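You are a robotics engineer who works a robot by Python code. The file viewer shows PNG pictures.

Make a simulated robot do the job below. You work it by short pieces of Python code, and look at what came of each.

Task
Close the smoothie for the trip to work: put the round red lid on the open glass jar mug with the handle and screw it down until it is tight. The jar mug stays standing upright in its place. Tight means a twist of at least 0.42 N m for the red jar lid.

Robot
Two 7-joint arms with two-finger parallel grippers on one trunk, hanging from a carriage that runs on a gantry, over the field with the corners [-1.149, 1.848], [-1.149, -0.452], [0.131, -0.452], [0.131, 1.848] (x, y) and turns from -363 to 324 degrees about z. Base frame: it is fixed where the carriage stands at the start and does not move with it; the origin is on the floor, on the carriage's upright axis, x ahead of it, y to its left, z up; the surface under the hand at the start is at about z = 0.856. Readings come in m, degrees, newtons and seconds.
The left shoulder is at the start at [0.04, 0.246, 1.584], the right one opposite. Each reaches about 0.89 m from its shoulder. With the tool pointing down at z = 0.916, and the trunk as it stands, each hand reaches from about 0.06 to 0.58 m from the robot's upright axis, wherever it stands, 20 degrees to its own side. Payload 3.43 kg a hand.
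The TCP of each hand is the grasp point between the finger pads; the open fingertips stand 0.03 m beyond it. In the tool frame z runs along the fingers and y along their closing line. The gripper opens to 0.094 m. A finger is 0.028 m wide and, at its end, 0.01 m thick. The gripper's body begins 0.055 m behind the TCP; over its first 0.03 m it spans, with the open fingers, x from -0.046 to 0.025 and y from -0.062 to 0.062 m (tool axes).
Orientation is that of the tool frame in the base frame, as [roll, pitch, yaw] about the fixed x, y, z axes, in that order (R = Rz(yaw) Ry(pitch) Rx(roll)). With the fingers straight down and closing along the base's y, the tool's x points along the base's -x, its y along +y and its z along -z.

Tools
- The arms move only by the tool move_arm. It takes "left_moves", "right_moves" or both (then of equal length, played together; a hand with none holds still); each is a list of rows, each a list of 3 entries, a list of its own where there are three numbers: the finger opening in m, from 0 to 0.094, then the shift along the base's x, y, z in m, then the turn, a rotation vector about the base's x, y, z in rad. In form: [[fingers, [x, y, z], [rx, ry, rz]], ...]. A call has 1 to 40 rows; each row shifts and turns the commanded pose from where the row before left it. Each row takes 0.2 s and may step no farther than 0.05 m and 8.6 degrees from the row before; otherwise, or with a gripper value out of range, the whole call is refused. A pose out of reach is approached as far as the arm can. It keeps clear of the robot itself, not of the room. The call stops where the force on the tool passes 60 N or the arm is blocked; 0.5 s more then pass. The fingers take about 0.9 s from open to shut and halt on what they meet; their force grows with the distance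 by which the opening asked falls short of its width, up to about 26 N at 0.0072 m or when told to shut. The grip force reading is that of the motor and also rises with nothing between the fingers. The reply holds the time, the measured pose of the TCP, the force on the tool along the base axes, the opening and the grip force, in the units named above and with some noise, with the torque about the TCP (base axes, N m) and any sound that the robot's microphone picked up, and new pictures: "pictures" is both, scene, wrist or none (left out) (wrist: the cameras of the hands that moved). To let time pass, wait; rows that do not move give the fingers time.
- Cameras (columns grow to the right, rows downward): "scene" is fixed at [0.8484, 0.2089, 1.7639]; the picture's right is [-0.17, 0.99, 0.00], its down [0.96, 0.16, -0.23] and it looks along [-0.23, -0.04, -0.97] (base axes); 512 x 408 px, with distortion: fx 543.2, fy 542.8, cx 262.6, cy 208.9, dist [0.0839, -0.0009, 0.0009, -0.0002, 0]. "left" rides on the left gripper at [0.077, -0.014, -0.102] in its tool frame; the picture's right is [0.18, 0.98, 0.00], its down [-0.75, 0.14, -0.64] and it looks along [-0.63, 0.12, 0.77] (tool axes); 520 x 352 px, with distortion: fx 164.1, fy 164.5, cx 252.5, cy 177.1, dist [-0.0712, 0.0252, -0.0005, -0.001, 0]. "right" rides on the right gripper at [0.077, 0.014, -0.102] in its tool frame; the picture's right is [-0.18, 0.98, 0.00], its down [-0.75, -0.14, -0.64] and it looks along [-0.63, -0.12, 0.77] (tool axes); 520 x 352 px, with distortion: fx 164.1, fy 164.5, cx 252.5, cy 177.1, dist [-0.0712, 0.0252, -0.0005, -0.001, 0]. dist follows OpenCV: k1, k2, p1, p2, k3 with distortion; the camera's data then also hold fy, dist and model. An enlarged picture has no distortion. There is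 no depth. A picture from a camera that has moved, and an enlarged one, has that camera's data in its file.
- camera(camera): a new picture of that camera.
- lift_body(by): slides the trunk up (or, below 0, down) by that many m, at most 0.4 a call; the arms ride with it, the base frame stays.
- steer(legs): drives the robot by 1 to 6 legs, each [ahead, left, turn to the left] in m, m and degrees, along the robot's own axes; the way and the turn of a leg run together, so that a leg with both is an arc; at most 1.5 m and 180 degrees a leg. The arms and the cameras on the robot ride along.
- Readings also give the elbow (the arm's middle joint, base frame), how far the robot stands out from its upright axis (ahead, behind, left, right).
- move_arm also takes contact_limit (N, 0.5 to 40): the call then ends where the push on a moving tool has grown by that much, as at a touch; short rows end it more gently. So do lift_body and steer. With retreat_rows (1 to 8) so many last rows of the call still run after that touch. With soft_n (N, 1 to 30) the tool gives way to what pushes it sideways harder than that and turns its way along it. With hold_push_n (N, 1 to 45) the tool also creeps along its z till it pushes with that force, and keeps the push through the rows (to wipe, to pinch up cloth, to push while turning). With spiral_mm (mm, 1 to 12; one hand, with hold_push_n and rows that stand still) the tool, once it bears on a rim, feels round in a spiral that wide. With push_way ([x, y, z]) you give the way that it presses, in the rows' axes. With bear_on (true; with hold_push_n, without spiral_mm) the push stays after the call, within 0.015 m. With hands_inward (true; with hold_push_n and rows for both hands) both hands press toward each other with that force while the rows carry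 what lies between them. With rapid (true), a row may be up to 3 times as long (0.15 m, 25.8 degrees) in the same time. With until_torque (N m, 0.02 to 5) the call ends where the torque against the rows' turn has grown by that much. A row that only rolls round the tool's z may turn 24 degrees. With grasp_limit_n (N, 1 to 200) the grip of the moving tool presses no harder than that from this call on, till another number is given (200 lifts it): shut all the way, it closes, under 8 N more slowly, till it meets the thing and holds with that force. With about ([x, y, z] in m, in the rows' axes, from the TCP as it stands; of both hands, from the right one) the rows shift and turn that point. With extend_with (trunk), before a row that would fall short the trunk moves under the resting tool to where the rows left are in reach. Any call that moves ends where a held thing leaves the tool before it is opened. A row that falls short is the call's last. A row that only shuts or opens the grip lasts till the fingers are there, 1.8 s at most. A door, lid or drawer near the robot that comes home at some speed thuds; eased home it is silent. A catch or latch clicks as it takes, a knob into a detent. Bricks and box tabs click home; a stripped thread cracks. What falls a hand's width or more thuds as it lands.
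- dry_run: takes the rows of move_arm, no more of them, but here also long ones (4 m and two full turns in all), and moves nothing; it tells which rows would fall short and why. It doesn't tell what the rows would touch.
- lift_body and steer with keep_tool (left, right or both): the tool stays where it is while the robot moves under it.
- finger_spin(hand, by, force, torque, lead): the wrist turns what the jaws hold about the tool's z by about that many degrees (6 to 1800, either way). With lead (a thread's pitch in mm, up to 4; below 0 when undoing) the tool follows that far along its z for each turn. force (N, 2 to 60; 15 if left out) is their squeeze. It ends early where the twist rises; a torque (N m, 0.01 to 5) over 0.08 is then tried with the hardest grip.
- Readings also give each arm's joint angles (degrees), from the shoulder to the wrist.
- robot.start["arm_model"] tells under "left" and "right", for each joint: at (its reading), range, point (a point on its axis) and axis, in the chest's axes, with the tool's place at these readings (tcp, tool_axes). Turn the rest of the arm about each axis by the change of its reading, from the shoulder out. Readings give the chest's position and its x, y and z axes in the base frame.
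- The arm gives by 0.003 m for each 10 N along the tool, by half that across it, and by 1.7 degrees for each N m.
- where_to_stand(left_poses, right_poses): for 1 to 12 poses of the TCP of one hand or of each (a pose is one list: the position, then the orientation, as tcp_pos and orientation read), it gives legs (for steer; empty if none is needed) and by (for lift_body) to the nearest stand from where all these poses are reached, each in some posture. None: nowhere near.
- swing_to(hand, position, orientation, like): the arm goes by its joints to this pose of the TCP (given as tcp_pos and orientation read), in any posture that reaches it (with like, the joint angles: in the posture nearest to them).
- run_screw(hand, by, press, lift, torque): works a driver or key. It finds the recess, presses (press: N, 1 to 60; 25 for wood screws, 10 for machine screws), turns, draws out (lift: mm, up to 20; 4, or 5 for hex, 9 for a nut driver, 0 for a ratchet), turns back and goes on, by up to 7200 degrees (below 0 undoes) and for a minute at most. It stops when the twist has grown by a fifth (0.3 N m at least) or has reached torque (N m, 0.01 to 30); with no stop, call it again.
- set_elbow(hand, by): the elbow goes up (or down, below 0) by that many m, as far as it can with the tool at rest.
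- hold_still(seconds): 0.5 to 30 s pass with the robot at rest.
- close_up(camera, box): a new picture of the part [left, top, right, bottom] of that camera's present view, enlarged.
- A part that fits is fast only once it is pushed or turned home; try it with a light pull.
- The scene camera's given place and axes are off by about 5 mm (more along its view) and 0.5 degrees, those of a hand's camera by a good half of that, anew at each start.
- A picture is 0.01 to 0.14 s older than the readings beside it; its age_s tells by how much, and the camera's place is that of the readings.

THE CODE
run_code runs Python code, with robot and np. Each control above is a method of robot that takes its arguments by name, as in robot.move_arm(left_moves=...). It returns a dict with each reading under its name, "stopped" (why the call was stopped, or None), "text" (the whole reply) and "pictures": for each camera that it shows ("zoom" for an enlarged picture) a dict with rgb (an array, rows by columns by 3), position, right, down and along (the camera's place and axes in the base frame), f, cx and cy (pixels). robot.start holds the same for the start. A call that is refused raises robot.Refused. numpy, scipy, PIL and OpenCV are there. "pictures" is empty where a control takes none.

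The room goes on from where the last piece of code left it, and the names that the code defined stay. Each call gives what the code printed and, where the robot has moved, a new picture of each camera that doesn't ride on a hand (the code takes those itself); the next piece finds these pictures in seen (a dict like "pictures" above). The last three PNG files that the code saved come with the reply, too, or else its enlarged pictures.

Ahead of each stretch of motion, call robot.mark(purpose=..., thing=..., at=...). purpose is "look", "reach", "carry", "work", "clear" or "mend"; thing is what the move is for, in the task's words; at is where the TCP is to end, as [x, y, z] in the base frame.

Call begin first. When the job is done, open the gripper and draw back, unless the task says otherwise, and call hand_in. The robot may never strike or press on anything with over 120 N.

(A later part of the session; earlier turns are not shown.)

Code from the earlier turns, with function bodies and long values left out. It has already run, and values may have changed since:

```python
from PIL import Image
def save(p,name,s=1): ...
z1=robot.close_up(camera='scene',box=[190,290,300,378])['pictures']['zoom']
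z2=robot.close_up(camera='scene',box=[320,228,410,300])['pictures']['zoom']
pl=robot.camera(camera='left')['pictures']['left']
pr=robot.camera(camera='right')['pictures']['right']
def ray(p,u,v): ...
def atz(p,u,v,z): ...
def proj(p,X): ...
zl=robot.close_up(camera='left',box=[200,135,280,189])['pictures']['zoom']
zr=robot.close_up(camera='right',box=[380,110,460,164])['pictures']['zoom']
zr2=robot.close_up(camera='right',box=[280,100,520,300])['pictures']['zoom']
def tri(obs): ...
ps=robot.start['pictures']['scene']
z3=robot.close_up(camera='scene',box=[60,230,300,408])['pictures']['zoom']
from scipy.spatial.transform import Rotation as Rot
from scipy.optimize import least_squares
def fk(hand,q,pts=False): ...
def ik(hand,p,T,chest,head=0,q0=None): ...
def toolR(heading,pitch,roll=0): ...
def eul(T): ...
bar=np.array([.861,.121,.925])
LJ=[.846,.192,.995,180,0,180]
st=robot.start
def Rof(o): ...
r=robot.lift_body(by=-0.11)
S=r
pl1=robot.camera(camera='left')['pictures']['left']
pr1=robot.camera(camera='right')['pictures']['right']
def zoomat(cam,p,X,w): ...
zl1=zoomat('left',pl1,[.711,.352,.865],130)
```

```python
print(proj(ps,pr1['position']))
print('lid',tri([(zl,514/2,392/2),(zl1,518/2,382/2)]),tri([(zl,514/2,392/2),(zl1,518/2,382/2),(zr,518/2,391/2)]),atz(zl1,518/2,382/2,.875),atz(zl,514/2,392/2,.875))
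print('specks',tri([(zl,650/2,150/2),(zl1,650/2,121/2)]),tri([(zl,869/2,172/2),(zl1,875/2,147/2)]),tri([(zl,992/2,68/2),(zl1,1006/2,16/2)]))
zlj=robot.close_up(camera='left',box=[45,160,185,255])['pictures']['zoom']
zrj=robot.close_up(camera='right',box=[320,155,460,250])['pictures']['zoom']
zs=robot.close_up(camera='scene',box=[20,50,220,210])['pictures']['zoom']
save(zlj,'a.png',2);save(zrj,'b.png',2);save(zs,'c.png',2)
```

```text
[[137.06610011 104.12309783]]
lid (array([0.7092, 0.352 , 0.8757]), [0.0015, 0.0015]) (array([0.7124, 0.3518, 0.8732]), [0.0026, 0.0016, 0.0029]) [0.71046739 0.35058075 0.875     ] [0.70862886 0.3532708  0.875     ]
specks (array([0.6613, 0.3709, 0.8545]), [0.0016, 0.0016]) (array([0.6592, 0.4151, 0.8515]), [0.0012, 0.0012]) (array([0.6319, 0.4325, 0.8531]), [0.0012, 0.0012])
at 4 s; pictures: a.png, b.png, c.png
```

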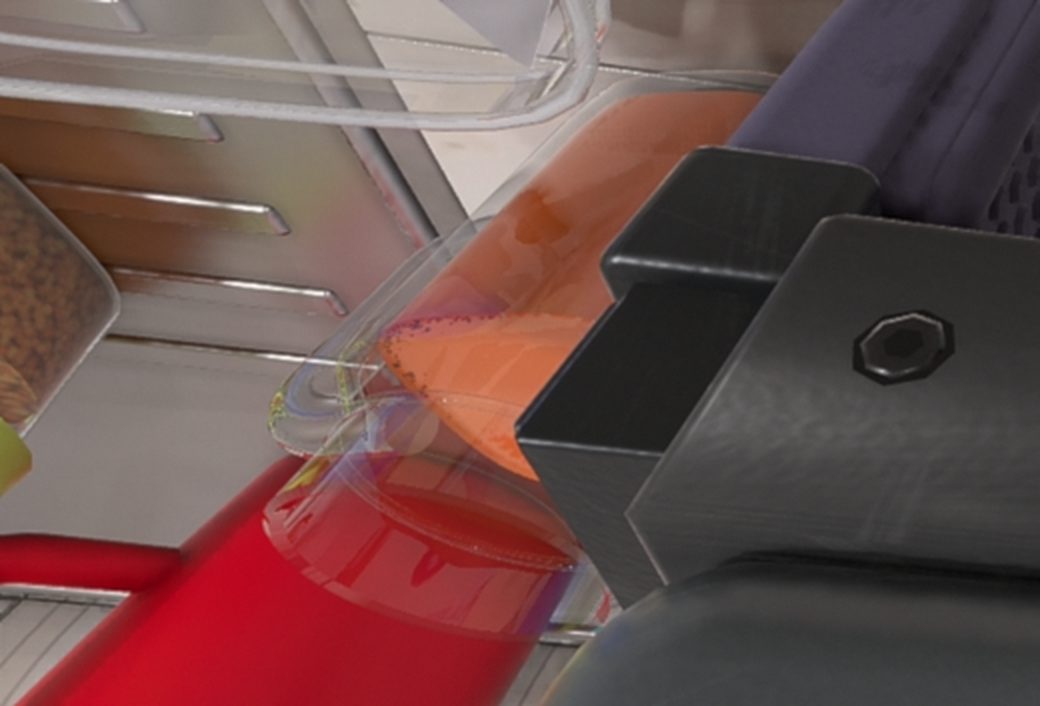

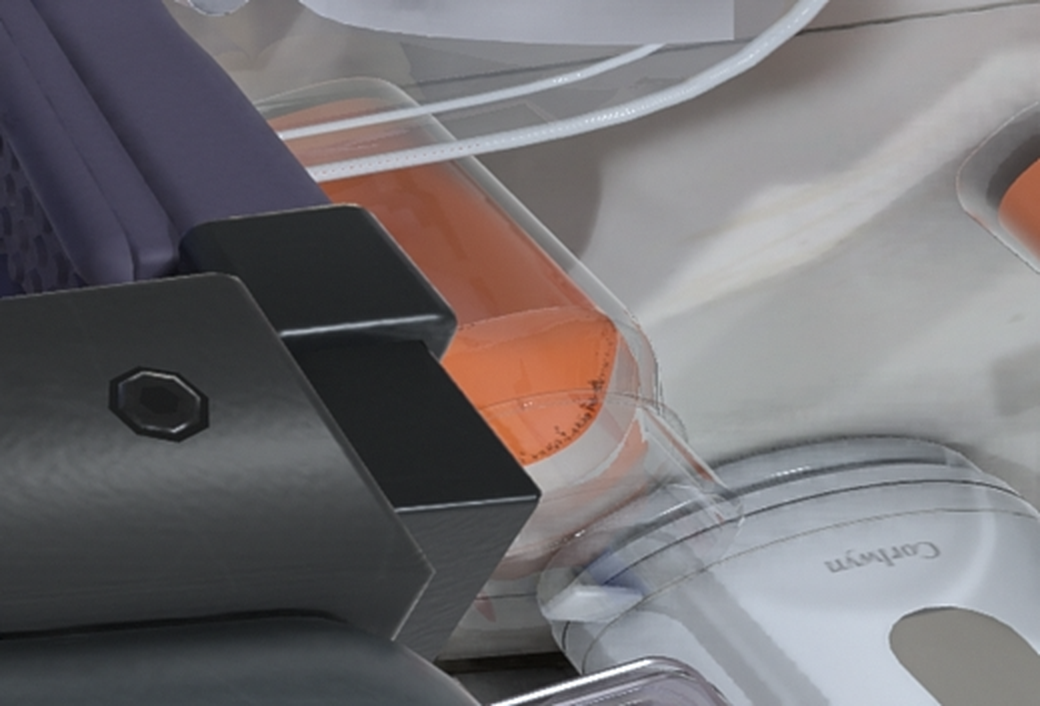

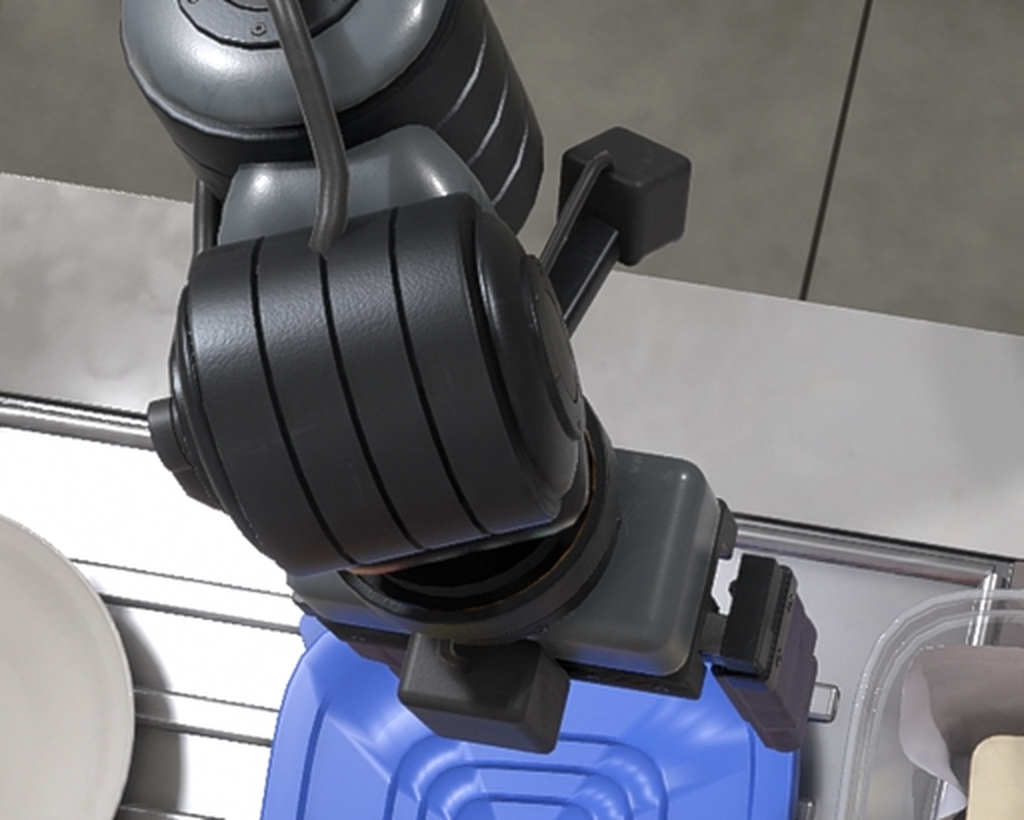

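```python
from PIL import ImageDraw
def circ(c,r,n=120):
    a=np.linspace(0,2*np.pi,n);return np.array(c)+np.stack([r*np.cos(a),r*np.sin(a),0*a],1)
def overlay(p,curves,name,s=2):
    im=Image.fromarray(p['rgb'].astype(np.uint8));im=im.resize((im.width*s,im.height*s),Image.LANCZOS);d=ImageDraw.Draw(im)
    cols=['lime','cyan','yellow','blue','magenta','white']
    for i,C in enumerate(curves):
        for u,v in proj(p,C)*s: d.ellipse([u-1,v-1,u+1,v+1],fill=cols[i%6])
    im.save(name)
def fitcirc(obs,x0,fix=None):
    def f(x):
        x=x.copy()
        if fix: 
            for k,v in fix.items(): x[k]=v
        e=[]
        for p,pts in obs:
            C=proj(p,circ(x[:3],x[3],1500))*2
            for q in pts: e.append(np.min(np.linalg.norm(C-np.array(q),axis=1)))
        return np.array(e)
    s=least_squares(f,np.array(x0,float),x_scale=.001,diff_step=1e-4)
    x=s.x
    if fix:
        for k,v in fix.items(): x[k]=v
    return x.round(4),round(float(np.sqrt(np.mean(s.fun**2))),2)
oL=(zlj,[(263,520),(280,556),(330,590),(400,620),(480,638),(540,640)])
oR=(zrj,[(745,510),(725,555),(660,604),(600,632),(520,654),(735,490)])
print(fitcirc([oL,oR],[.848,.192,.985,.033]))
print(fitcirc([oL,oR],[.848,.192,.985,.033],{0:.849,3:.0325}))
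c=[.849,.192]
cur=[circ(c+[.982],.0325),circ(c+[.964],.0325),circ(c+[.856],.0375)]
overlay(zlj,cur,'a.png');overlay(zrj,cur,'b.png')
top=[(339,355),(360,430),(420,497),(530,527),(620,505),(680,440),(697,375)]
bot=[(385,212),(440,177),(510,163),(590,180),(660,232),(695,295)]
print(fitcirc([(zl1,top)],[.71,.351,.87,.036],{2:.870}),fitcirc([(zl1,bot)],[.71,.351,.856,.036],{2:.856}))
overlay(zl1,[circ([.7113,.3505,.871],.0355),circ([.7113,.3505,.856],.0365)],'c.png')
```

```text
(array([0.8599, 0.1878, 0.9852, 0.0355]), 10.77)
(array([0.849 , 0.1883, 0.9887, 0.0325]), 16.62)
(array([0.7122, 0.3501, 0.87  , 0.0366]), 1.91) (array([0.7117, 0.3502, 0.856 , 0.0383]), 0.82)
at 4 s; pictures: a.png, b.png, c.png
```

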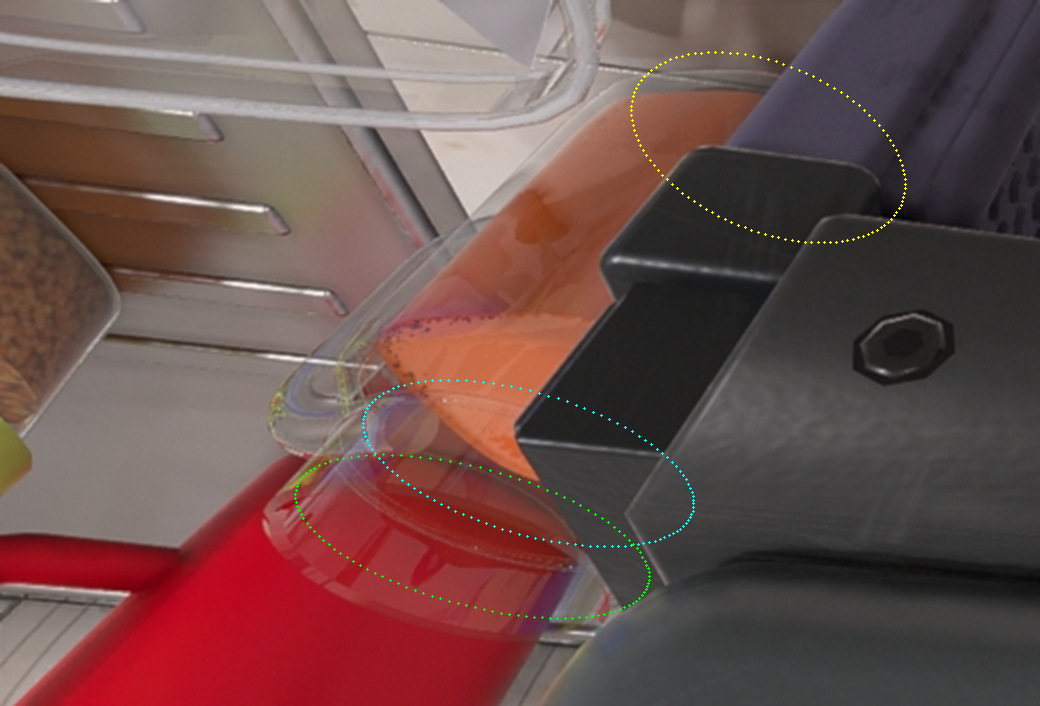

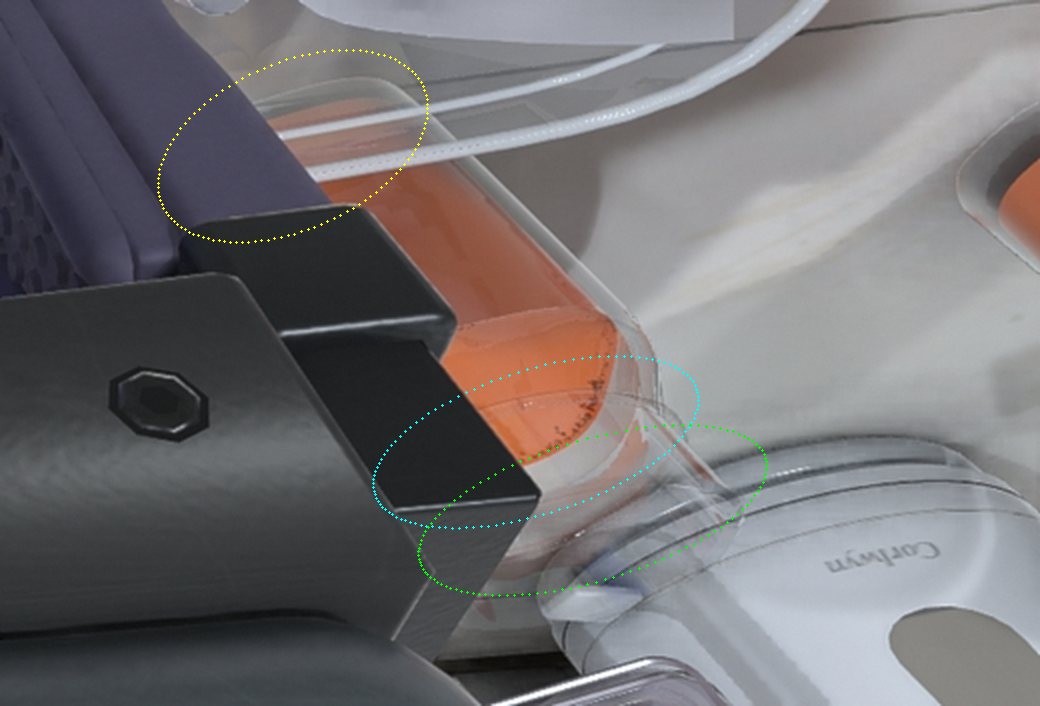

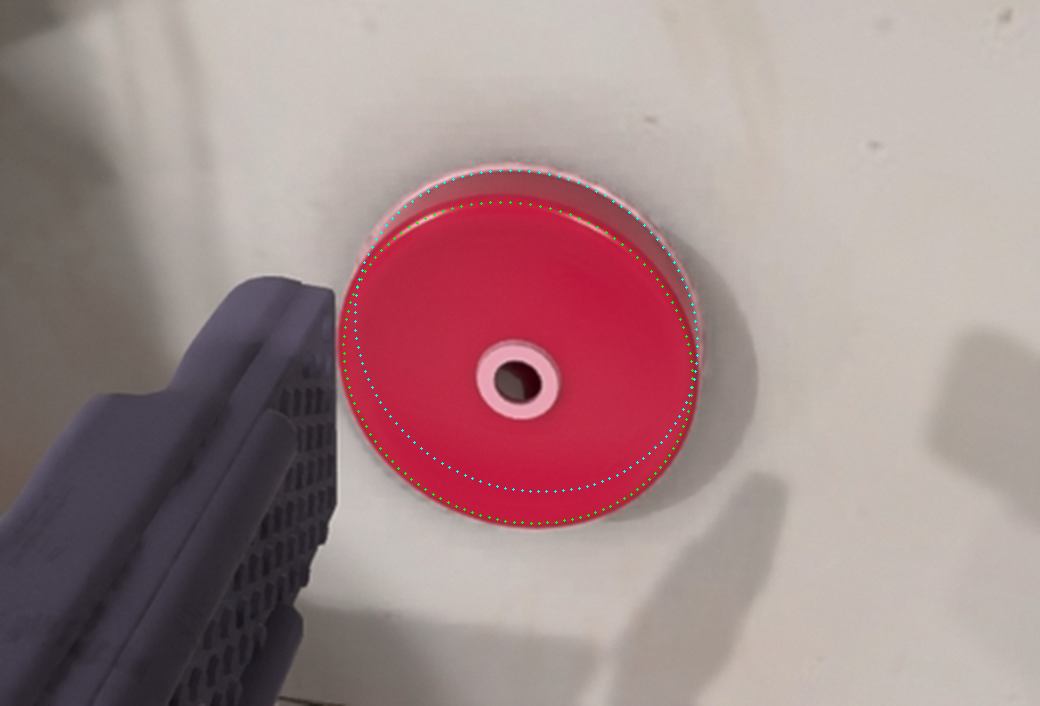

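```python
def pose(S,h): return np.array(S[h+'_tcp_pos']),Rof(S[h+'_orientation'])
def rows(p0,R0,p1,R1,g0,g1,n,ease=False):
    rv=Rot.from_matrix(R1@R0.T).as_rotvec();d=np.array(p1)-p0
    s=np.linspace(0,1,n+1)
    if ease: s=0.5*s+0.5*(3*s**2-2*s**3)
    return [[float(g0+(g1-g0)*s[i+1]),(d*(s[i+1]-s[i])).tolist(),(rv*(s[i+1]-s[i])).tolist()] for i in range(n)]
def brief(r,hs=('left','right')):
    print('t',r['t'],'stopped',r['stopped'],'chest',r['chest position'])
    for h in hs: print(h,*[r[h+'_'+k] for k in ('tcp_pos','orientation','force','moment','grip_width','gripper_force','joint angles')])
    known=('t:','left_','right_','trunk','robot x','stands','chest')
    for l in r['text'].splitlines():
        if not l.startswith(known): print('  >',l)
Lm=rows(*pose(S,'left'),[.711,.3505,.925],toolR(70,90),.094,.094,12,True)
Rm=rows(*pose(S,'right'),[.775,.015,1.03],toolR(50,40),.094,.094,12,True)
d=robot.dry_run(left_moves=Lm,right_moves=Rm)['text'];print(d)
if 'every row' in d:
    robot.mark(purpose='reach',thing='round red lid (left hand) and handle of the jar mug (right hand)',at=[.711,.3505,.889])
    S=robot.move_arm(left_moves=Lm,right_moves=Rm,pictures='wrist');brief(S)
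    pl2=S['pictures']['left'];pr2=S['pictures']['right']
    zl2=zoomat('left',pl2,[.711,.3505,.865],180)
    zr2j=zoomat('right',pr2,[.86,.17,.925],170)
    save(zl2,'a.png',2);save(pr2,'b.png',2);save(zr2j,'c.png',2)
```

```text
every row is in reach
t 6.4 stopped None chest [0.1268, 0.029, 1.4729]
left [0.7111, 0.3507, 0.9239] [179.9, -0.1, -110.0] [0.1, -1.7, -0.3] [-0.01, -0.04, 0.02] 0.0939 0.0 [34.1, -1.4, 10.2, 46.3, 34.6, -77.9, 28.4]
right [0.7754, 0.0151, 1.0291] [-179.8, 50.1, -129.5] [-0.2, -0.5, 0.3] [0.0, -0.01, 0.05] 0.094 0.2 [25.8, -9.9, 3.7, 62.0, -40.5, -45.7, -12.5]
  > left joints allow a turn about the tool's z of: [360.0, -250.0]
  > right joints allow a turn about the tool's z of: [10.0, -280.0]
at 6 s; pictures: scene, a.png, b.png, c.png
```

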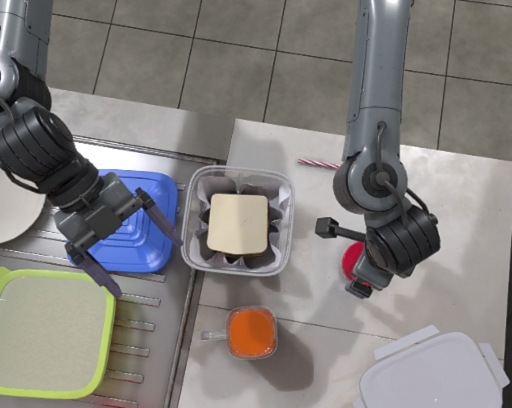

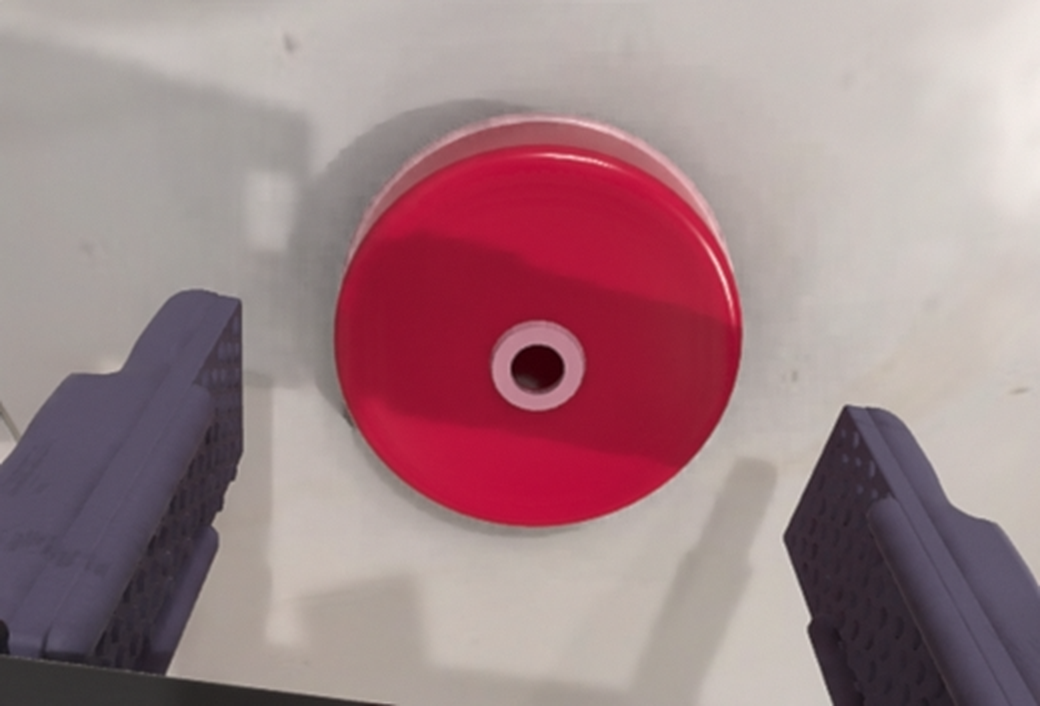

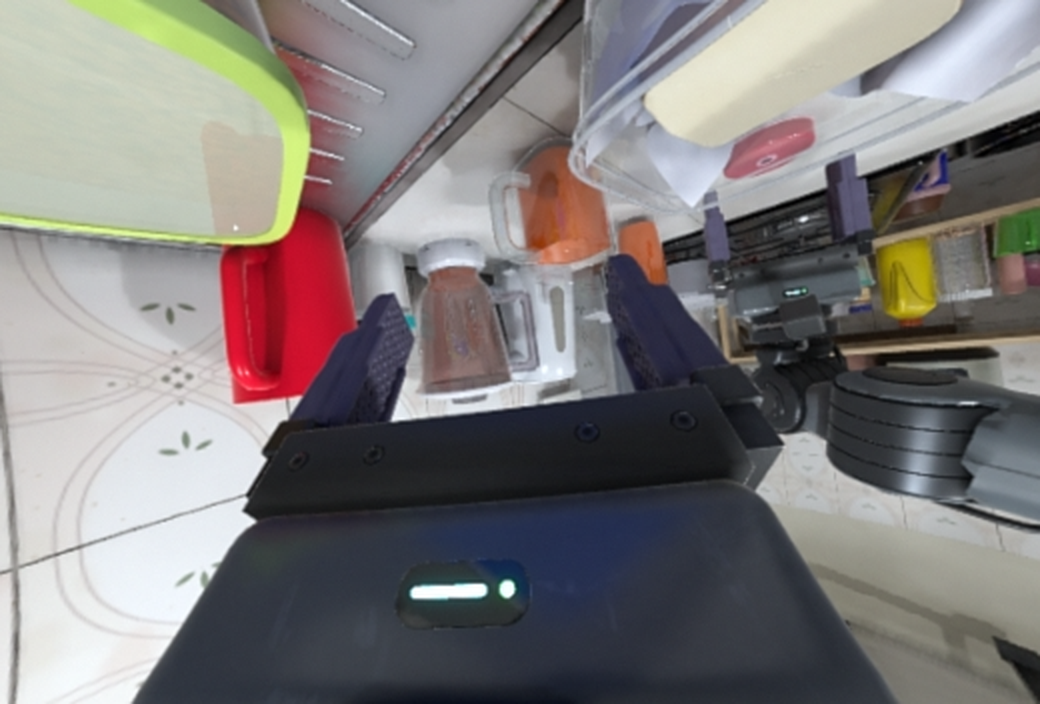

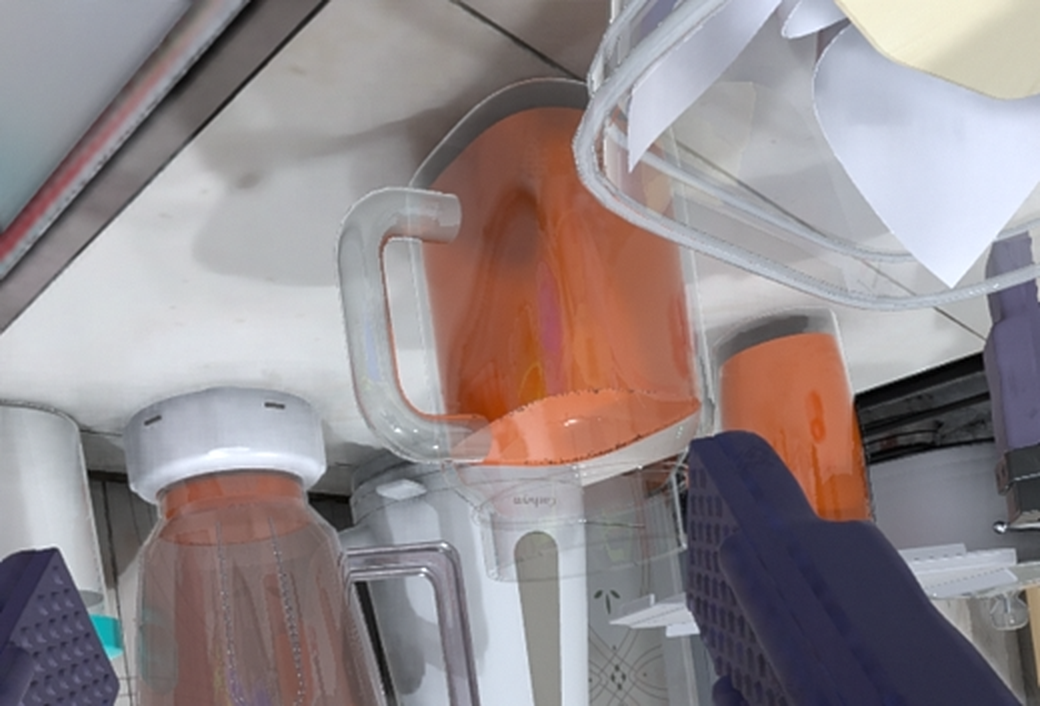

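```python
zrf=robot.close_up(camera='right',box=[170,100,340,215])['pictures']['zoom']
zrn=zoomat('right',pr2,[.857,.165,.95],90)
zrl=zoomat('right',pr2,[.711,.3505,.875],86)
S2=S
save(zrf,'a.png',2);save(zrn,'b.png',2);save(zrl,'c.png',2)
print(atz(zl2,538/2,368/2,.874),tri([(zl2,538/2,368/2),(zl1,518/2,382/2),(zl,514/2,392/2)]))
```

```text
[0.70711945 0.34720241 0.874     ] (array([0.7093, 0.3507, 0.873 ]), [0.0034, 0.0019, 0.0027])
at 6 s; pictures: a.png, b.png, c.png
```

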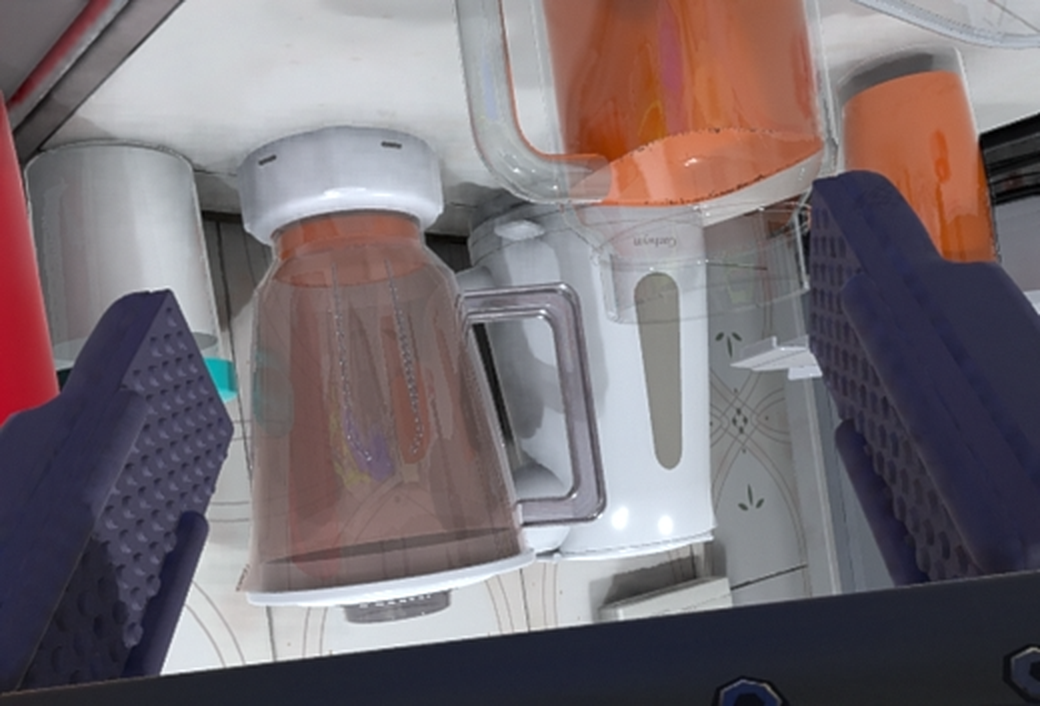

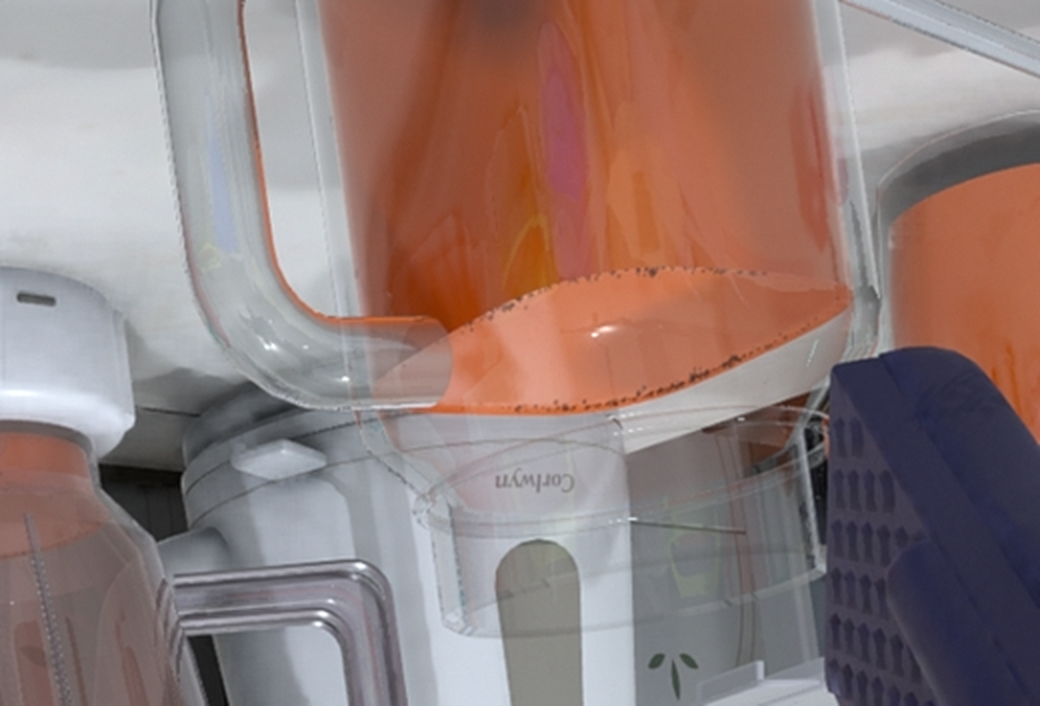

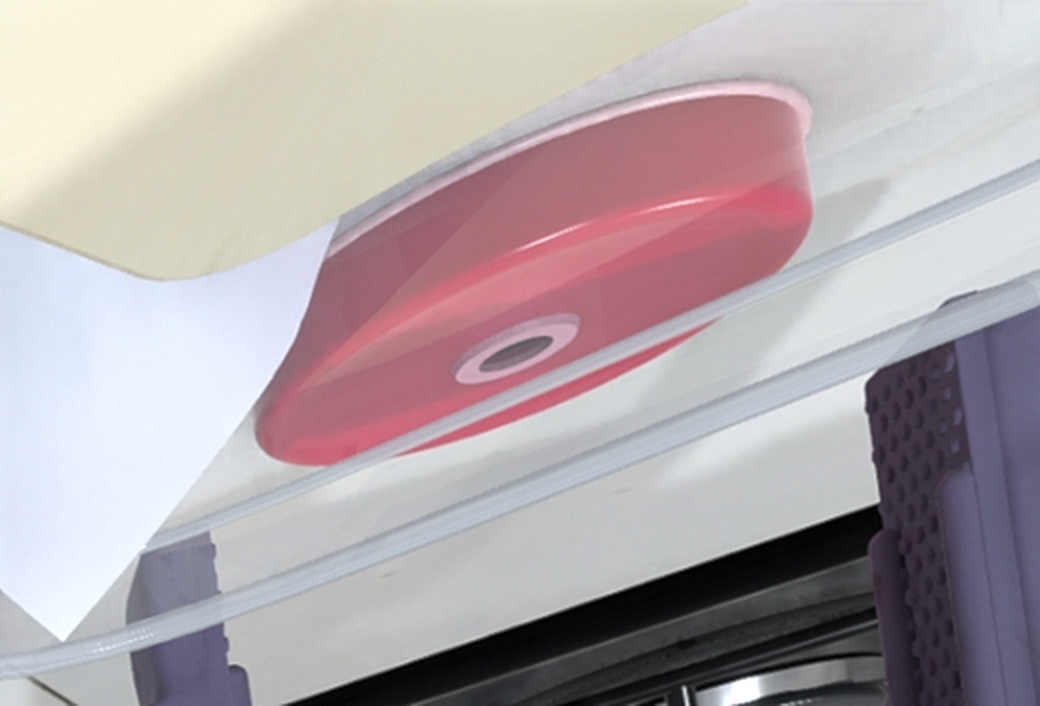

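```python
def corr(p,c):
    B=np.stack([p['right'],p['down'],p['along']],1);U,_,Vt=np.linalg.svd(B);B=U@Vt
    q=dict(p);q['position']=np.array(p['position'])+B@c[:3];B2=B@Rot.from_rotvec(c[3:]).as_matrix()
    q['right'],q['down'],q['along']=B2.T;return q
H=lambda u,v:((u+.5)/2-.5,(v+.5)/2-.5)
OBS={'hole':[('s',z2,257.5,198),('l',zl,*H(514,392)),('r',zr,*H(518,391)),('l',zl1,*H(518,382)),('l',zl2,*H(538,368)),('r',zrl,*H(517,353))],
'A':[('l',zl,*H(650,150)),('r',zr,*H(684,90)),('l',zl1,*H(650,121)),('l',zl2,*H(1020,391)),('s',z2,331,51)],
'B':[('l',zl,*H(869,172)),('l',zl1,*H(875,147)),('r',zr,*H(959,28)),('s',z2,476,66)],
'C':[('l',zl,*H(252,423)),('r',zr,*H(101,526)),('s',z2,50,281),('l',zl2,*H(291,42))],
'D':[('l',zl,*H(992,68)),('l',zl1,*H(1006,16))],
's1':[('s',ps,299,160.5),('l',pl,*H(367,173)),('r',pr,*H(757,151))],
's2':[('s',ps,405,178),('l',pl,*H(548,208)),('r',pr,*H(1001,94)),('l',pl1,*H(575,17))],
'seam':[('s',z1,40,68),('r',pr2,*H(497,94)),('l',zlj,*H(365,34))],
}
FING=[('l',zl2,S2,'left',[(1,-1,240,299),(1,1,846,405),(-1,-1,242,458),(-1,1,783,537)]),('r',zrf,S2,'right',[(1,-1,168,291),(1,1,812,181),(-1,-1,233,430),(-1,1,809,345)])]
def perp(p,u,v,X):
    d=ray(p,u,v);w=X-p['position'];return w-d*(w@d)
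def bundle(OBS,table=('A','B','C','D','seam')):
    names=list(OBS);X0=np.array([tri([o[1:] for o in OBS[n]])[0] for n in names])
    def f(x):
        C={'s':x[:6],'l':x[6:12],'r':x[12:18]};a,zt,tz=x[18:21];X=x[21:].reshape(-1,3)
        e=[C['s']/np.array([.004,.004,.008]+[.007]*3),C['l']/np.array([.0025]*3+[.005]*3),C['r']/np.array([.0025]*3+[.005]*3),[(a-.013)/.003,(zt-.856)/.003,(tz-.03)/.001]]
        for n,P in zip(names,X):
            for c,p,u,v in OBS[n]: e.append(perp(corr(p,C[c]),u,v,P)/(.002 if 'dist' in p else .0007))
            if n in table: e.append([(P[2]-zt)/.0003])
        for c,p,St,h,L in FING:
            t,R=pose(St,h)
            for sx,sy,u,v in L: e.append(perp(corr(p,C[c]),*H(u,v),t+R@np.array([sx*a,sy*.047,tz]))/.0008)
        return np.concatenate(e)
    s=least_squares(f,np.r_[np.zeros(18),.013,.856,.03,X0.ravel()],x_scale=.001)
    x=s.x;print('rms',np.sqrt(np.mean(s.fun**2)).round(2),'max',np.abs(s.fun).max().round(2),'a,table,tip',x[18:21].round(4))
    C={'s':x[:6],'l':x[6:12],'r':x[12:18]}
    for k in C: print(k,(C[k][:3]*1000).round(1),np.degrees(C[k][3:]).round(2))
    P=dict(zip(names,x[21:].reshape(-1,3).round(4)));print(P);return C,P
CC,PP=bundle(OBS)
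cs=lambda p:corr(p,CC['s']);cl=lambda p:corr(p,CC['l']);cr=lambda p:corr(p,CC['r'])
print('jar from scene',atz(cs(z1),287,200,.985),'bar',atz(cs(z1),69,213,.93))
print(fitcirc([(cl(zlj),oL[1]),(cr(zrj),oR[1]),(cr(zrn),[(442,622),(470,637),(550,636),(650,623),(740,602),(820,572)])],[.855,.19,.985,.033]))
print('bar',tri([(cs(z1),69,213),(cr(zr2j),*H(364,310))]))
save(z1,'a.png',2)
```

```text
rms 3.09 max 21.28 a,table,tip [0.0136 0.8772 0.0343]
s [-2.2  2.9 14.7] [-0.04 -0.48 -0.9 ]
l [-1.  -6.7  8.7] [-1.42 -1.9  -1.15]
r [ 0.6 -1.4  5.6] [-0.32  0.84  0.24]
{'hole': array([0.7092, 0.3412, 0.8857]), 'A': array([0.6537, 0.3569, 0.8786]), 'B': array([0.655 , 0.398 , 0.8772]), 'C': array([0.7371, 0.2892, 0.8769]), 'D': array([0.6312, 0.4134, 0.8771]), 's1': array([0.5529, 0.2099, 0.8758]), 's2': array([0.5542, 0.3877, 0.8796]), 'seam': array([0.8172, 0.0947, 0.8766])}
jar from scene [0.84492864 0.18736592 0.985     ] bar [0.86127894 0.11931968 0.93      ]
(array([0.8577, 0.1837, 0.9893, 0.0368]), 6.92)
bar (array([0.8622, 0.1175, 0.9194]), [0.0011, 0.0011])
at 6 s; pictures: a.png
```

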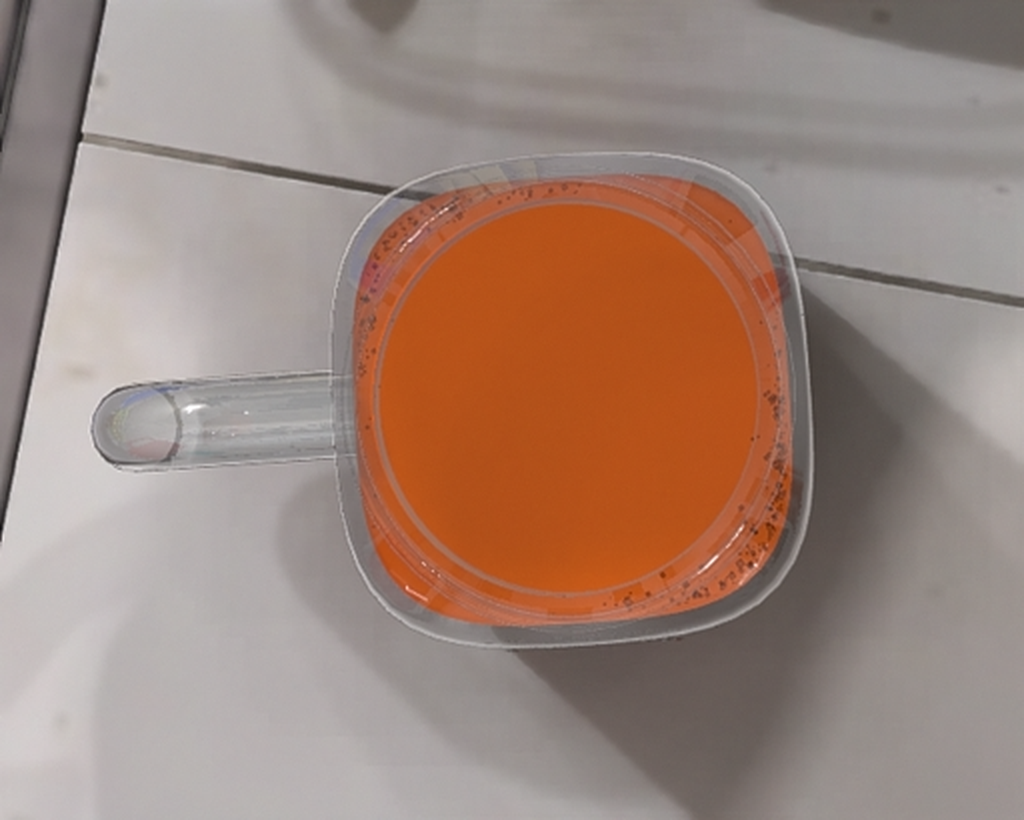

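```python
for n in OBS: print(n,tri([o[1:] for o in OBS[n]]))
print([atz(*o[1:],.856).round(4) for o in OBS['seam']])
OBS['seam']=OBS['seam'][:2]
CC,PP=bundle(OBS)
print('jar from scene',atz(cs(z1),285,199,.985),'bar',atz(cs(z1),68,213,.93))
rimR=[(442,622),(470,637),(550,636),(650,623),(740,602),(820,572)]
print(fitcirc([(cl(zlj),oL[1]),(cr(zrj),oR[1]),(cr(zrn),rimR)],[.855,.19,.985,.033]))
print(fitcirc([(cl(zlj),oL[1]),(cr(zrn),rimR)],[.855,.19,.985,.033]))
print('bar',tri([(cs(z1),68,213),(cr(zr2j),*H(364,310))]))
```

```text
hole (array([0.7088, 0.3506, 0.8759]), [0.0075, 0.0027, 0.0047, 0.001, 0.0043, 0.004])
A (array([0.6479, 0.3637, 0.881 ]), [0.0066, 0.0154, 0.008, 0.0226, 0.0103])
B (array([0.6549, 0.4125, 0.8622]), [0.0023, 0.0014, 0.006, 0.0053])
C (array([0.7379, 0.2962, 0.8612]), [0.0039, 0.0056, 0.0055, 0.0041])
D (array([0.6318, 0.4324, 0.8531]), [0.0012, 0.0012])
s1 (array([0.5472, 0.2174, 0.8647]), [0.0057, 0.0007, 0.0063])
s2 (array([0.5482, 0.4016, 0.8671]), [0.0043, 0.0019, 0.0044, 0.0019])
seam (array([0.8201, 0.0921, 0.8559]), [0.0085, 0.0074, 0.0027])
[array([0.8126, 0.0962, 0.856 ]), array([0.8248, 0.0863, 0.856 ]), array([0.8229, 0.0926, 0.856 ])]
rms 3.02 max 19.98 a,table,tip [0.0135 0.8783 0.0347]
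s [-2.1 -0.4 -1.9] [ 0.03 -0.56  0.04]
l [-2.  -7.3 10.8] [-1.52 -1.63 -0.44]
r [ 0.1 -1.2  5.4] [-0.21  0.94  0.34]
{'hole': array([0.7089, 0.3422, 0.8854]), 'A': array([0.6536, 0.3581, 0.8795]), 'B': array([0.6551, 0.3994, 0.8782]), 'C': array([0.7361, 0.2895, 0.8778]), 'D': array([0.6318, 0.4147, 0.8782]), 's1': array([0.5508, 0.2115, 0.8767]), 's2': array([0.5543, 0.3899, 0.8806]), 'seam': array([0.815 , 0.0871, 0.8781])}
jar from scene [0.84478564 0.18247925 0.985     ] bar [0.86062747 0.112786   0.93      ]
(array([0.8555, 0.1861, 0.9885, 0.0349]), 9.34)
(array([0.85  , 0.1835, 0.989 , 0.0309]), 1.74)
bar (array([0.86  , 0.1125, 0.9214]), [0.001, 0.001])
at 6 s; pictures: none, as the robot has not moved
```

```python
print([atz(*o[1:],.856).round(4) for o in OBS['A']])
print([atz(*o[1:],.856).round(4) for o in OBS['B']])
print([atz(*o[1:],.856).round(4) for o in OBS['C']])
OBS['A']=[o for o in OBS['A'] if o[1] is not zl2]
OBS['seam'].append(('l',zlj,*H(365,34)))
CC,PP=bundle(OBS)
print('jar from scene',atz(cs(z1),285,199,.985),'bar',atz(cs(z1),68,213,.93))
print(fitcirc([(cl(zlj),oL[1]),(cr(zrj),oR[1]),(cr(zrn),rimR)],[.855,.19,.985,.033]))
print(fitcirc([(cl(zlj),oL[1]),(cr(zrn),rimR)],[.855,.19,.985,.033]))
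print('bar',tri([(cs(z1),68,213),(cr(zr2j),*H(364,310))]))
```

```text
[array([0.6598, 0.3721, 0.856 ]), array([0.6656, 0.3714, 0.856 ]), array([0.6612, 0.3693, 0.856 ]), array([0.6107, 0.3773, 0.856 ]), array([0.6514, 0.3734, 0.856 ])]
[array([0.6566, 0.4153, 0.856 ]), array([0.658, 0.413, 0.856]), array([0.6623, 0.4149, 0.856 ]), array([0.6487, 0.4165, 0.856 ])]
[array([0.7408, 0.2995, 0.856 ]), array([0.7466, 0.2977, 0.856 ]), array([0.7331, 0.3005, 0.856 ]), array([0.7392, 0.2928, 0.856 ])]
rms 0.57 max 2.15 a,table,tip [0.0136 0.8593 0.0301]
s [-2.1  2.  -3.2] [-0.38 -0.36  0.16]
l [-1.6  1.1  2.1] [-0.23 -0.62  0.15]
r [2.5 2.2 2.3] [ 0.25 -0.07 -0.24]
{'hole': array([0.7119, 0.3475, 0.877 ]), 'A': array([0.663 , 0.3664, 0.8594]), 'B': array([0.66  , 0.4093, 0.8593]), 'C': array([0.7427, 0.294 , 0.8593]), 'D': array([0.6344, 0.4268, 0.8593]), 's1': array([0.5516, 0.2139, 0.8634]), 's2': array([0.5528, 0.3986, 0.8647]), 'seam': array([0.8228, 0.0894, 0.8593])}
jar from scene [0.85240406 0.18599061 0.985     ] bar [0.86841274 0.11644412 0.93      ]
(array([0.8553, 0.1847, 0.988 , 0.0337]), 5.82)
(array([0.8529, 0.1825, 0.9884, 0.031 ]), 2.01)
bar (array([0.8678, 0.1158, 0.917 ]), [0.0012, 0.0012])
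at 6 s; pictures: none, as the robot has not moved
```

```python
J=np.array([.8527,.1852,0]);B=np.array([.8682,.116,0]);U=(B-J)/np.linalg.norm(B-J);W=np.array([-U[1],U[0],0]);print(np.degrees(np.arctan2(W[1],W[0])),np.linalg.norm(B-J))
def onplane(p,u,v):
    d=ray(p,u,v);o=p['position'];X=o+d*((J-o)@W)/(d@W);return round((X-J)@U,4),round(X[2],4)
print('centre line',[onplane(cr(zr2j),*H(u,v)) for u,v in [(450,218),(400,213),(370,222),(360,255),(364,310),(376,375),(395,415),(430,437),(480,440)]])
print('tube dia',np.linalg.norm(atz(cs(z1),125,187,.95)-atz(cs(z1),127,232,.95)),'body',np.linalg.norm(atz(cs(z1),166,207,.95)-atz(cs(z1),406,193,.95)),'mouth',np.linalg.norm(atz(cs(z1),189,200,.988)-atz(cs(z1),380,198,.988)))
print('sandwich corner',tri([(cs(z3),*H(535,172)),(cr(zr2j),*H(577,165))]))
print('green corner',tri([(cs(z3),*H(235,300)),(cr(pr2),*H(307,115))]),tri([(cs(z3),*H(165,710)),(cr(pr2),*H(280,238))]))
print([atz(cs(z3),*H(u,v),.925).round(3) for u,v in [(0,207),(130,215),(200,240),(235,300),(200,630)]])
print([atz(cs(z3),*H(u,v),.935).round(3) for u,v in [(515,0),(513,120),(535,172),(600,203),(880,230),(965,170)]])
bar=np.array([.868,.116,.922])
for cz in (1.18,1.22):
 for hd in (0,-4,-7):
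  for cy in (0.029,0.07):
    ch=np.array([.127,cy,cz])
    print(ch,hd,'L',ik('left',[.853,.185,1.0],toolR(0,90),ch,hd),'R',*[ik('right',bar-0.02*toolR(h,35)[:,2],toolR(h,35),ch,hd,q0=[60,0,0,40,-40,-20,0]) for h in (45,55)])
```

```text
12.625206145975636 0.07091466703017084
centre line [(np.float64(0.0351), np.float64(0.8849)), (np.float64(0.0528), np.float64(0.8864)), (np.float64(0.0634), np.float64(0.8907)), (np.float64(0.0682), np.float64(0.9008)), (np.float64(0.0694), np.float64(0.9163)), (np.float64(0.0684), np.float64(0.9344)), (np.float64(0.0639), np.float64(0.9454)), (np.float64(0.0531), np.float64(0.951)), (np.float64(0.0354), np.float64(0.9511))]
tube dia 0.013789568650562446 body 0.075464197952263 mouth 0.05718997391452461
sandwich corner (array([0.7676, 0.07  , 0.945 ]), [0.0002, 0.0002])
green corner (array([ 0.8279, -0.0306,  0.9214]), [0.0003, 0.0003]) (array([ 0.9685, -0.0215,  0.9211]), [0.0017, 0.0017])
[array([ 0.81 , -0.121,  0.925]), array([ 0.805, -0.074,  0.925]), array([ 0.809, -0.047,  0.925]), array([ 0.828, -0.03 ,  0.925]), array([ 0.941, -0.016,  0.925])]
[array([0.706, 0.049, 0.935]), array([0.749, 0.057, 0.935]), array([0.766, 0.068, 0.935]), array([0.773, 0.093, 0.935]), array([0.766, 0.193, 0.935]), array([0.74 , 0.22 , 0.935])]
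[0.127 0.029 1.18 ] 0 L (array([  75.,   -8.,   -4.,   30.,    7., -105.,    1.]), 0.0) R (array([ 49.,  -8., -17.,  57., -40., -44.,  20.]), 0.0) (array([ 56.,  -7., -15.,  45., -50., -37.,  17.]), 0.0)
[0.127 0.07  1.18 ] 0 L (array([  79.,  -11.,   -3.,   22.,    6., -102.,    6.]), 0.0) R (array([ 47.,  -6., -12.,  60., -45., -46.,  19.]), 0.0) (array([ 54.,  -5.,  -8.,  49., -55., -40.,  15.]), 0.0)
[0.127 0.029 1.18 ] -4 L (array([  69.,   -3.,   -5.,   42.,    9., -112.,   -0.]), 0.0) R (array([ 53., -12., -20.,  49., -38., -41.,  19.]), 0.0) (array([ 63.,  -9., -27.,  35., -49., -25.,  22.]), 0.0)
[0.127 0.07  1.18 ] -4 L (array([  71.,   -6.,   -6.,   38.,   10., -110.,    3.]), 0.0) R (array([ 52.,  -8., -18.,  54., -44., -41.,  21.]), 0.0) (array([ 59.,  -7., -16.,  40., -53., -33.,  16.]), 0.0)
[0.127 0.029 1.18 ] -7 L (array([  66.,   -0.,   -0.,   48.,   -0., -114.,    7.]), 3.4) R (array([ 57., -13., -26.,  43., -38., -35.,  22.]), 0.0) (array([ 72., -12., -46.,  23., -47.,  -9.,  32.]), 0.0)
[0.127 0.07  1.18 ] -7 L (array([  67.,   -3.,   -6.,   46.,   10., -113.,    2.]), 0.0) R (array([ 56.,  -9., -24.,  48., -43., -36.,  24.]), 0.0) (array([ 65.,  -9., -25.,  31., -51., -24.,  19.]), 0.0)
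[0.127 0.029 1.22 ] 0 L (array([  72.,   -8.,   -4.,   29.,    7., -102.,    1.]), 0.0) R (array([ 48.,  -7., -20.,  53., -36., -39.,  18.]), 0.0) (array([ 55.,  -7., -16.,  41., -47., -33.,  13.]), 0.0)
[0.127 0.07  1.22 ] 0 L (array([ 76., -11.,  -4.,  21.,   6., -98.,   6.]), 0.0) R (array([ 45.,  -5., -14.,  57., -41., -41.,  17.]), 0.0) (array([ 52.,  -5.,  -9.,  45., -51., -37.,  10.]), 0.0)
[0.127 0.029 1.22 ] -4 L (array([  66.,   -3.,   -5.,   42.,    9., -108.,   -0.]), 0.0) R (array([ 53.,  -9., -27.,  45., -36., -33.,  21.]), 0.0) (array([ 62., -10., -27.,  29., -45., -22.,  17.]), 0.0)
[0.127 0.07  1.22 ] -4 L (array([  68.,   -6.,   -6.,   38.,   10., -106.,    2.]), 0.0) R (array([ 49.,  -8., -18.,  50., -39., -38.,  15.]), 0.0) (array([ 58.,  -7., -18.,  35., -49., -29.,  12.]), 0.0)
[0.127 0.029 1.22 ] -7 L (array([  62.,    0.,   -4.,   49.,   10., -111.,   -1.]), 0.0) R (array([ 57., -13., -31.,  38., -35., -28.,  22.]), 0.0) (array([ 75., -16., -64.,  12., -41.,   8.,  41.]), 0.0)
[0.127 0.07  1.22 ] -7 L (array([  64.,   -3.,   -6.,   45.,   11., -110.,    2.]), 0.0) R (array([ 52., -12., -18.,  44., -38., -37.,  12.]), 0.0) (array([ 66., -10., -32.,  24., -48., -16.,  18.]), 0.0)
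at 6 s; pictures: none, as the robot has not moved
```

```python
def intool(p,St,h,u,v,ax,val):
    t,R=pose(St,h);o=R.T@(p['position']-t);d=R.T@ray(p,u,v);return (o+d*(val-o[ax])/d[ax]).round(4)
print([intool(cr(pr2),S2,'right',*H(u,v),2,-.055) for u,v in [(290,432),(712,388)]])
print([intool(cr(pr2),S2,'right',*H(u,v),0,.02) for u,v in [(243,520),(745,482),(780,525),(905,700)]])
print('rim', tri([(cs(ps),*H(583,355)),(cr(zr2),*H(512,68)),(cr(pr1),*H(1035,8))]), tri([(cs(z3),*H(945,205)),(cl(zlj),*H(575,105))]))
zg=robot.close_up(camera='right',box=[335,70,465,200])['pictures']['zoom']
zs2=robot.close_up(camera='scene',box=[40,160,220,304])['pictures']['zoom']
save(zg,'a.png',2);save(zs2,'b.png',2)
rim=np.array([atz(cs(z3),*H(u,v),.945) for u,v in [(515,0),(512,60),(513,120),(520,150),(535,172),(565,192),(600,203),(700,215),(880,230)]])
rimd=np.concatenate([np.linspace(rim[i],rim[i+1],20) for i in range(len(rim)-1)])
def boxd(P,lo,hi): return np.linalg.norm(np.maximum(np.maximum(lo-P,P-hi),0),axis=1).min()
bar=np.array([.868,.116,.918])
for h in (50,55,60):
  for t in (35,40,45):
    T=toolR(h,t);tcp=bar-.021*T[:,2];P=(rimd-tcp)@T
    print(h,t,[round(boxd(P,np.array([-.046,-w,-.11]),np.array([.025,w,-.055])),4) for w in (.045,.052,.062)],ik('right',tcp,T,np.array([.127,.029,1.23]),0,q0=[60,0,0,40,-40,-20,0]))
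```

```text
[array([ 0.0251, -0.0433, -0.055 ]), array([ 0.0231,  0.0475, -0.055 ])]
[array([ 0.02  , -0.0478, -0.0723]), array([ 0.02  ,  0.0453, -0.073 ]), array([ 0.02  ,  0.0466, -0.0799]), array([ 0.02  ,  0.0473, -0.0962])]
rim (array([0.611 , 0.2044, 0.9414]), [0.0042, 0.0016, 0.0032]) (array([0.755 , 0.2145, 0.9445]), [0.0001, 0.0001])
50 35 [np.float64(0.0069), np.float64(0.0017), np.float64(0.0)] (array([ 50.,  -7., -18.,  47., -41., -35.,  14.]), 0.0)
50 40 [np.float64(0.0117), np.float64(0.0068), np.float64(0.0028)] (array([ 53.,  -8., -18.,  43., -42., -39.,  16.]), 0.0)
50 45 [np.float64(0.0165), np.float64(0.012), np.float64(0.0091)] (array([ 58.,  -9., -19.,  38., -43., -42.,  17.]), 0.0)
55 35 [np.float64(0.0129), np.float64(0.0063), np.float64(0.0)] (array([ 54.,  -8., -15.,  40., -45., -33.,  10.]), 0.0)
55 40 [np.float64(0.0155), np.float64(0.0098), np.float64(0.0028)] (array([ 58.,  -8., -18.,  36., -47., -35.,  13.]), 0.0)
55 45 [np.float64(0.0194), np.float64(0.0142), np.float64(0.0093)] (array([ 64.,  -8., -24.,  29., -48., -34.,  18.]), 0.0)
60 35 [np.float64(0.0196), np.float64(0.0128), np.float64(0.003)] (array([ 59.,  -8., -14.,  30., -49., -28.,   6.]), 0.0)
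60 40 [np.float64(0.0209), np.float64(0.0141), np.float64(0.0052)] (array([ 64.,  -8., -19.,  24., -50., -28.,   9.]), 0.0)
60 45 [np.float64(0.0232), np.float64(0.0173), np.float64(0.0106)] (array([ 67., -11., -13.,  18., -47., -36.,   3.]), 0.0)
at 6 s; pictures: a.png, b.png
```

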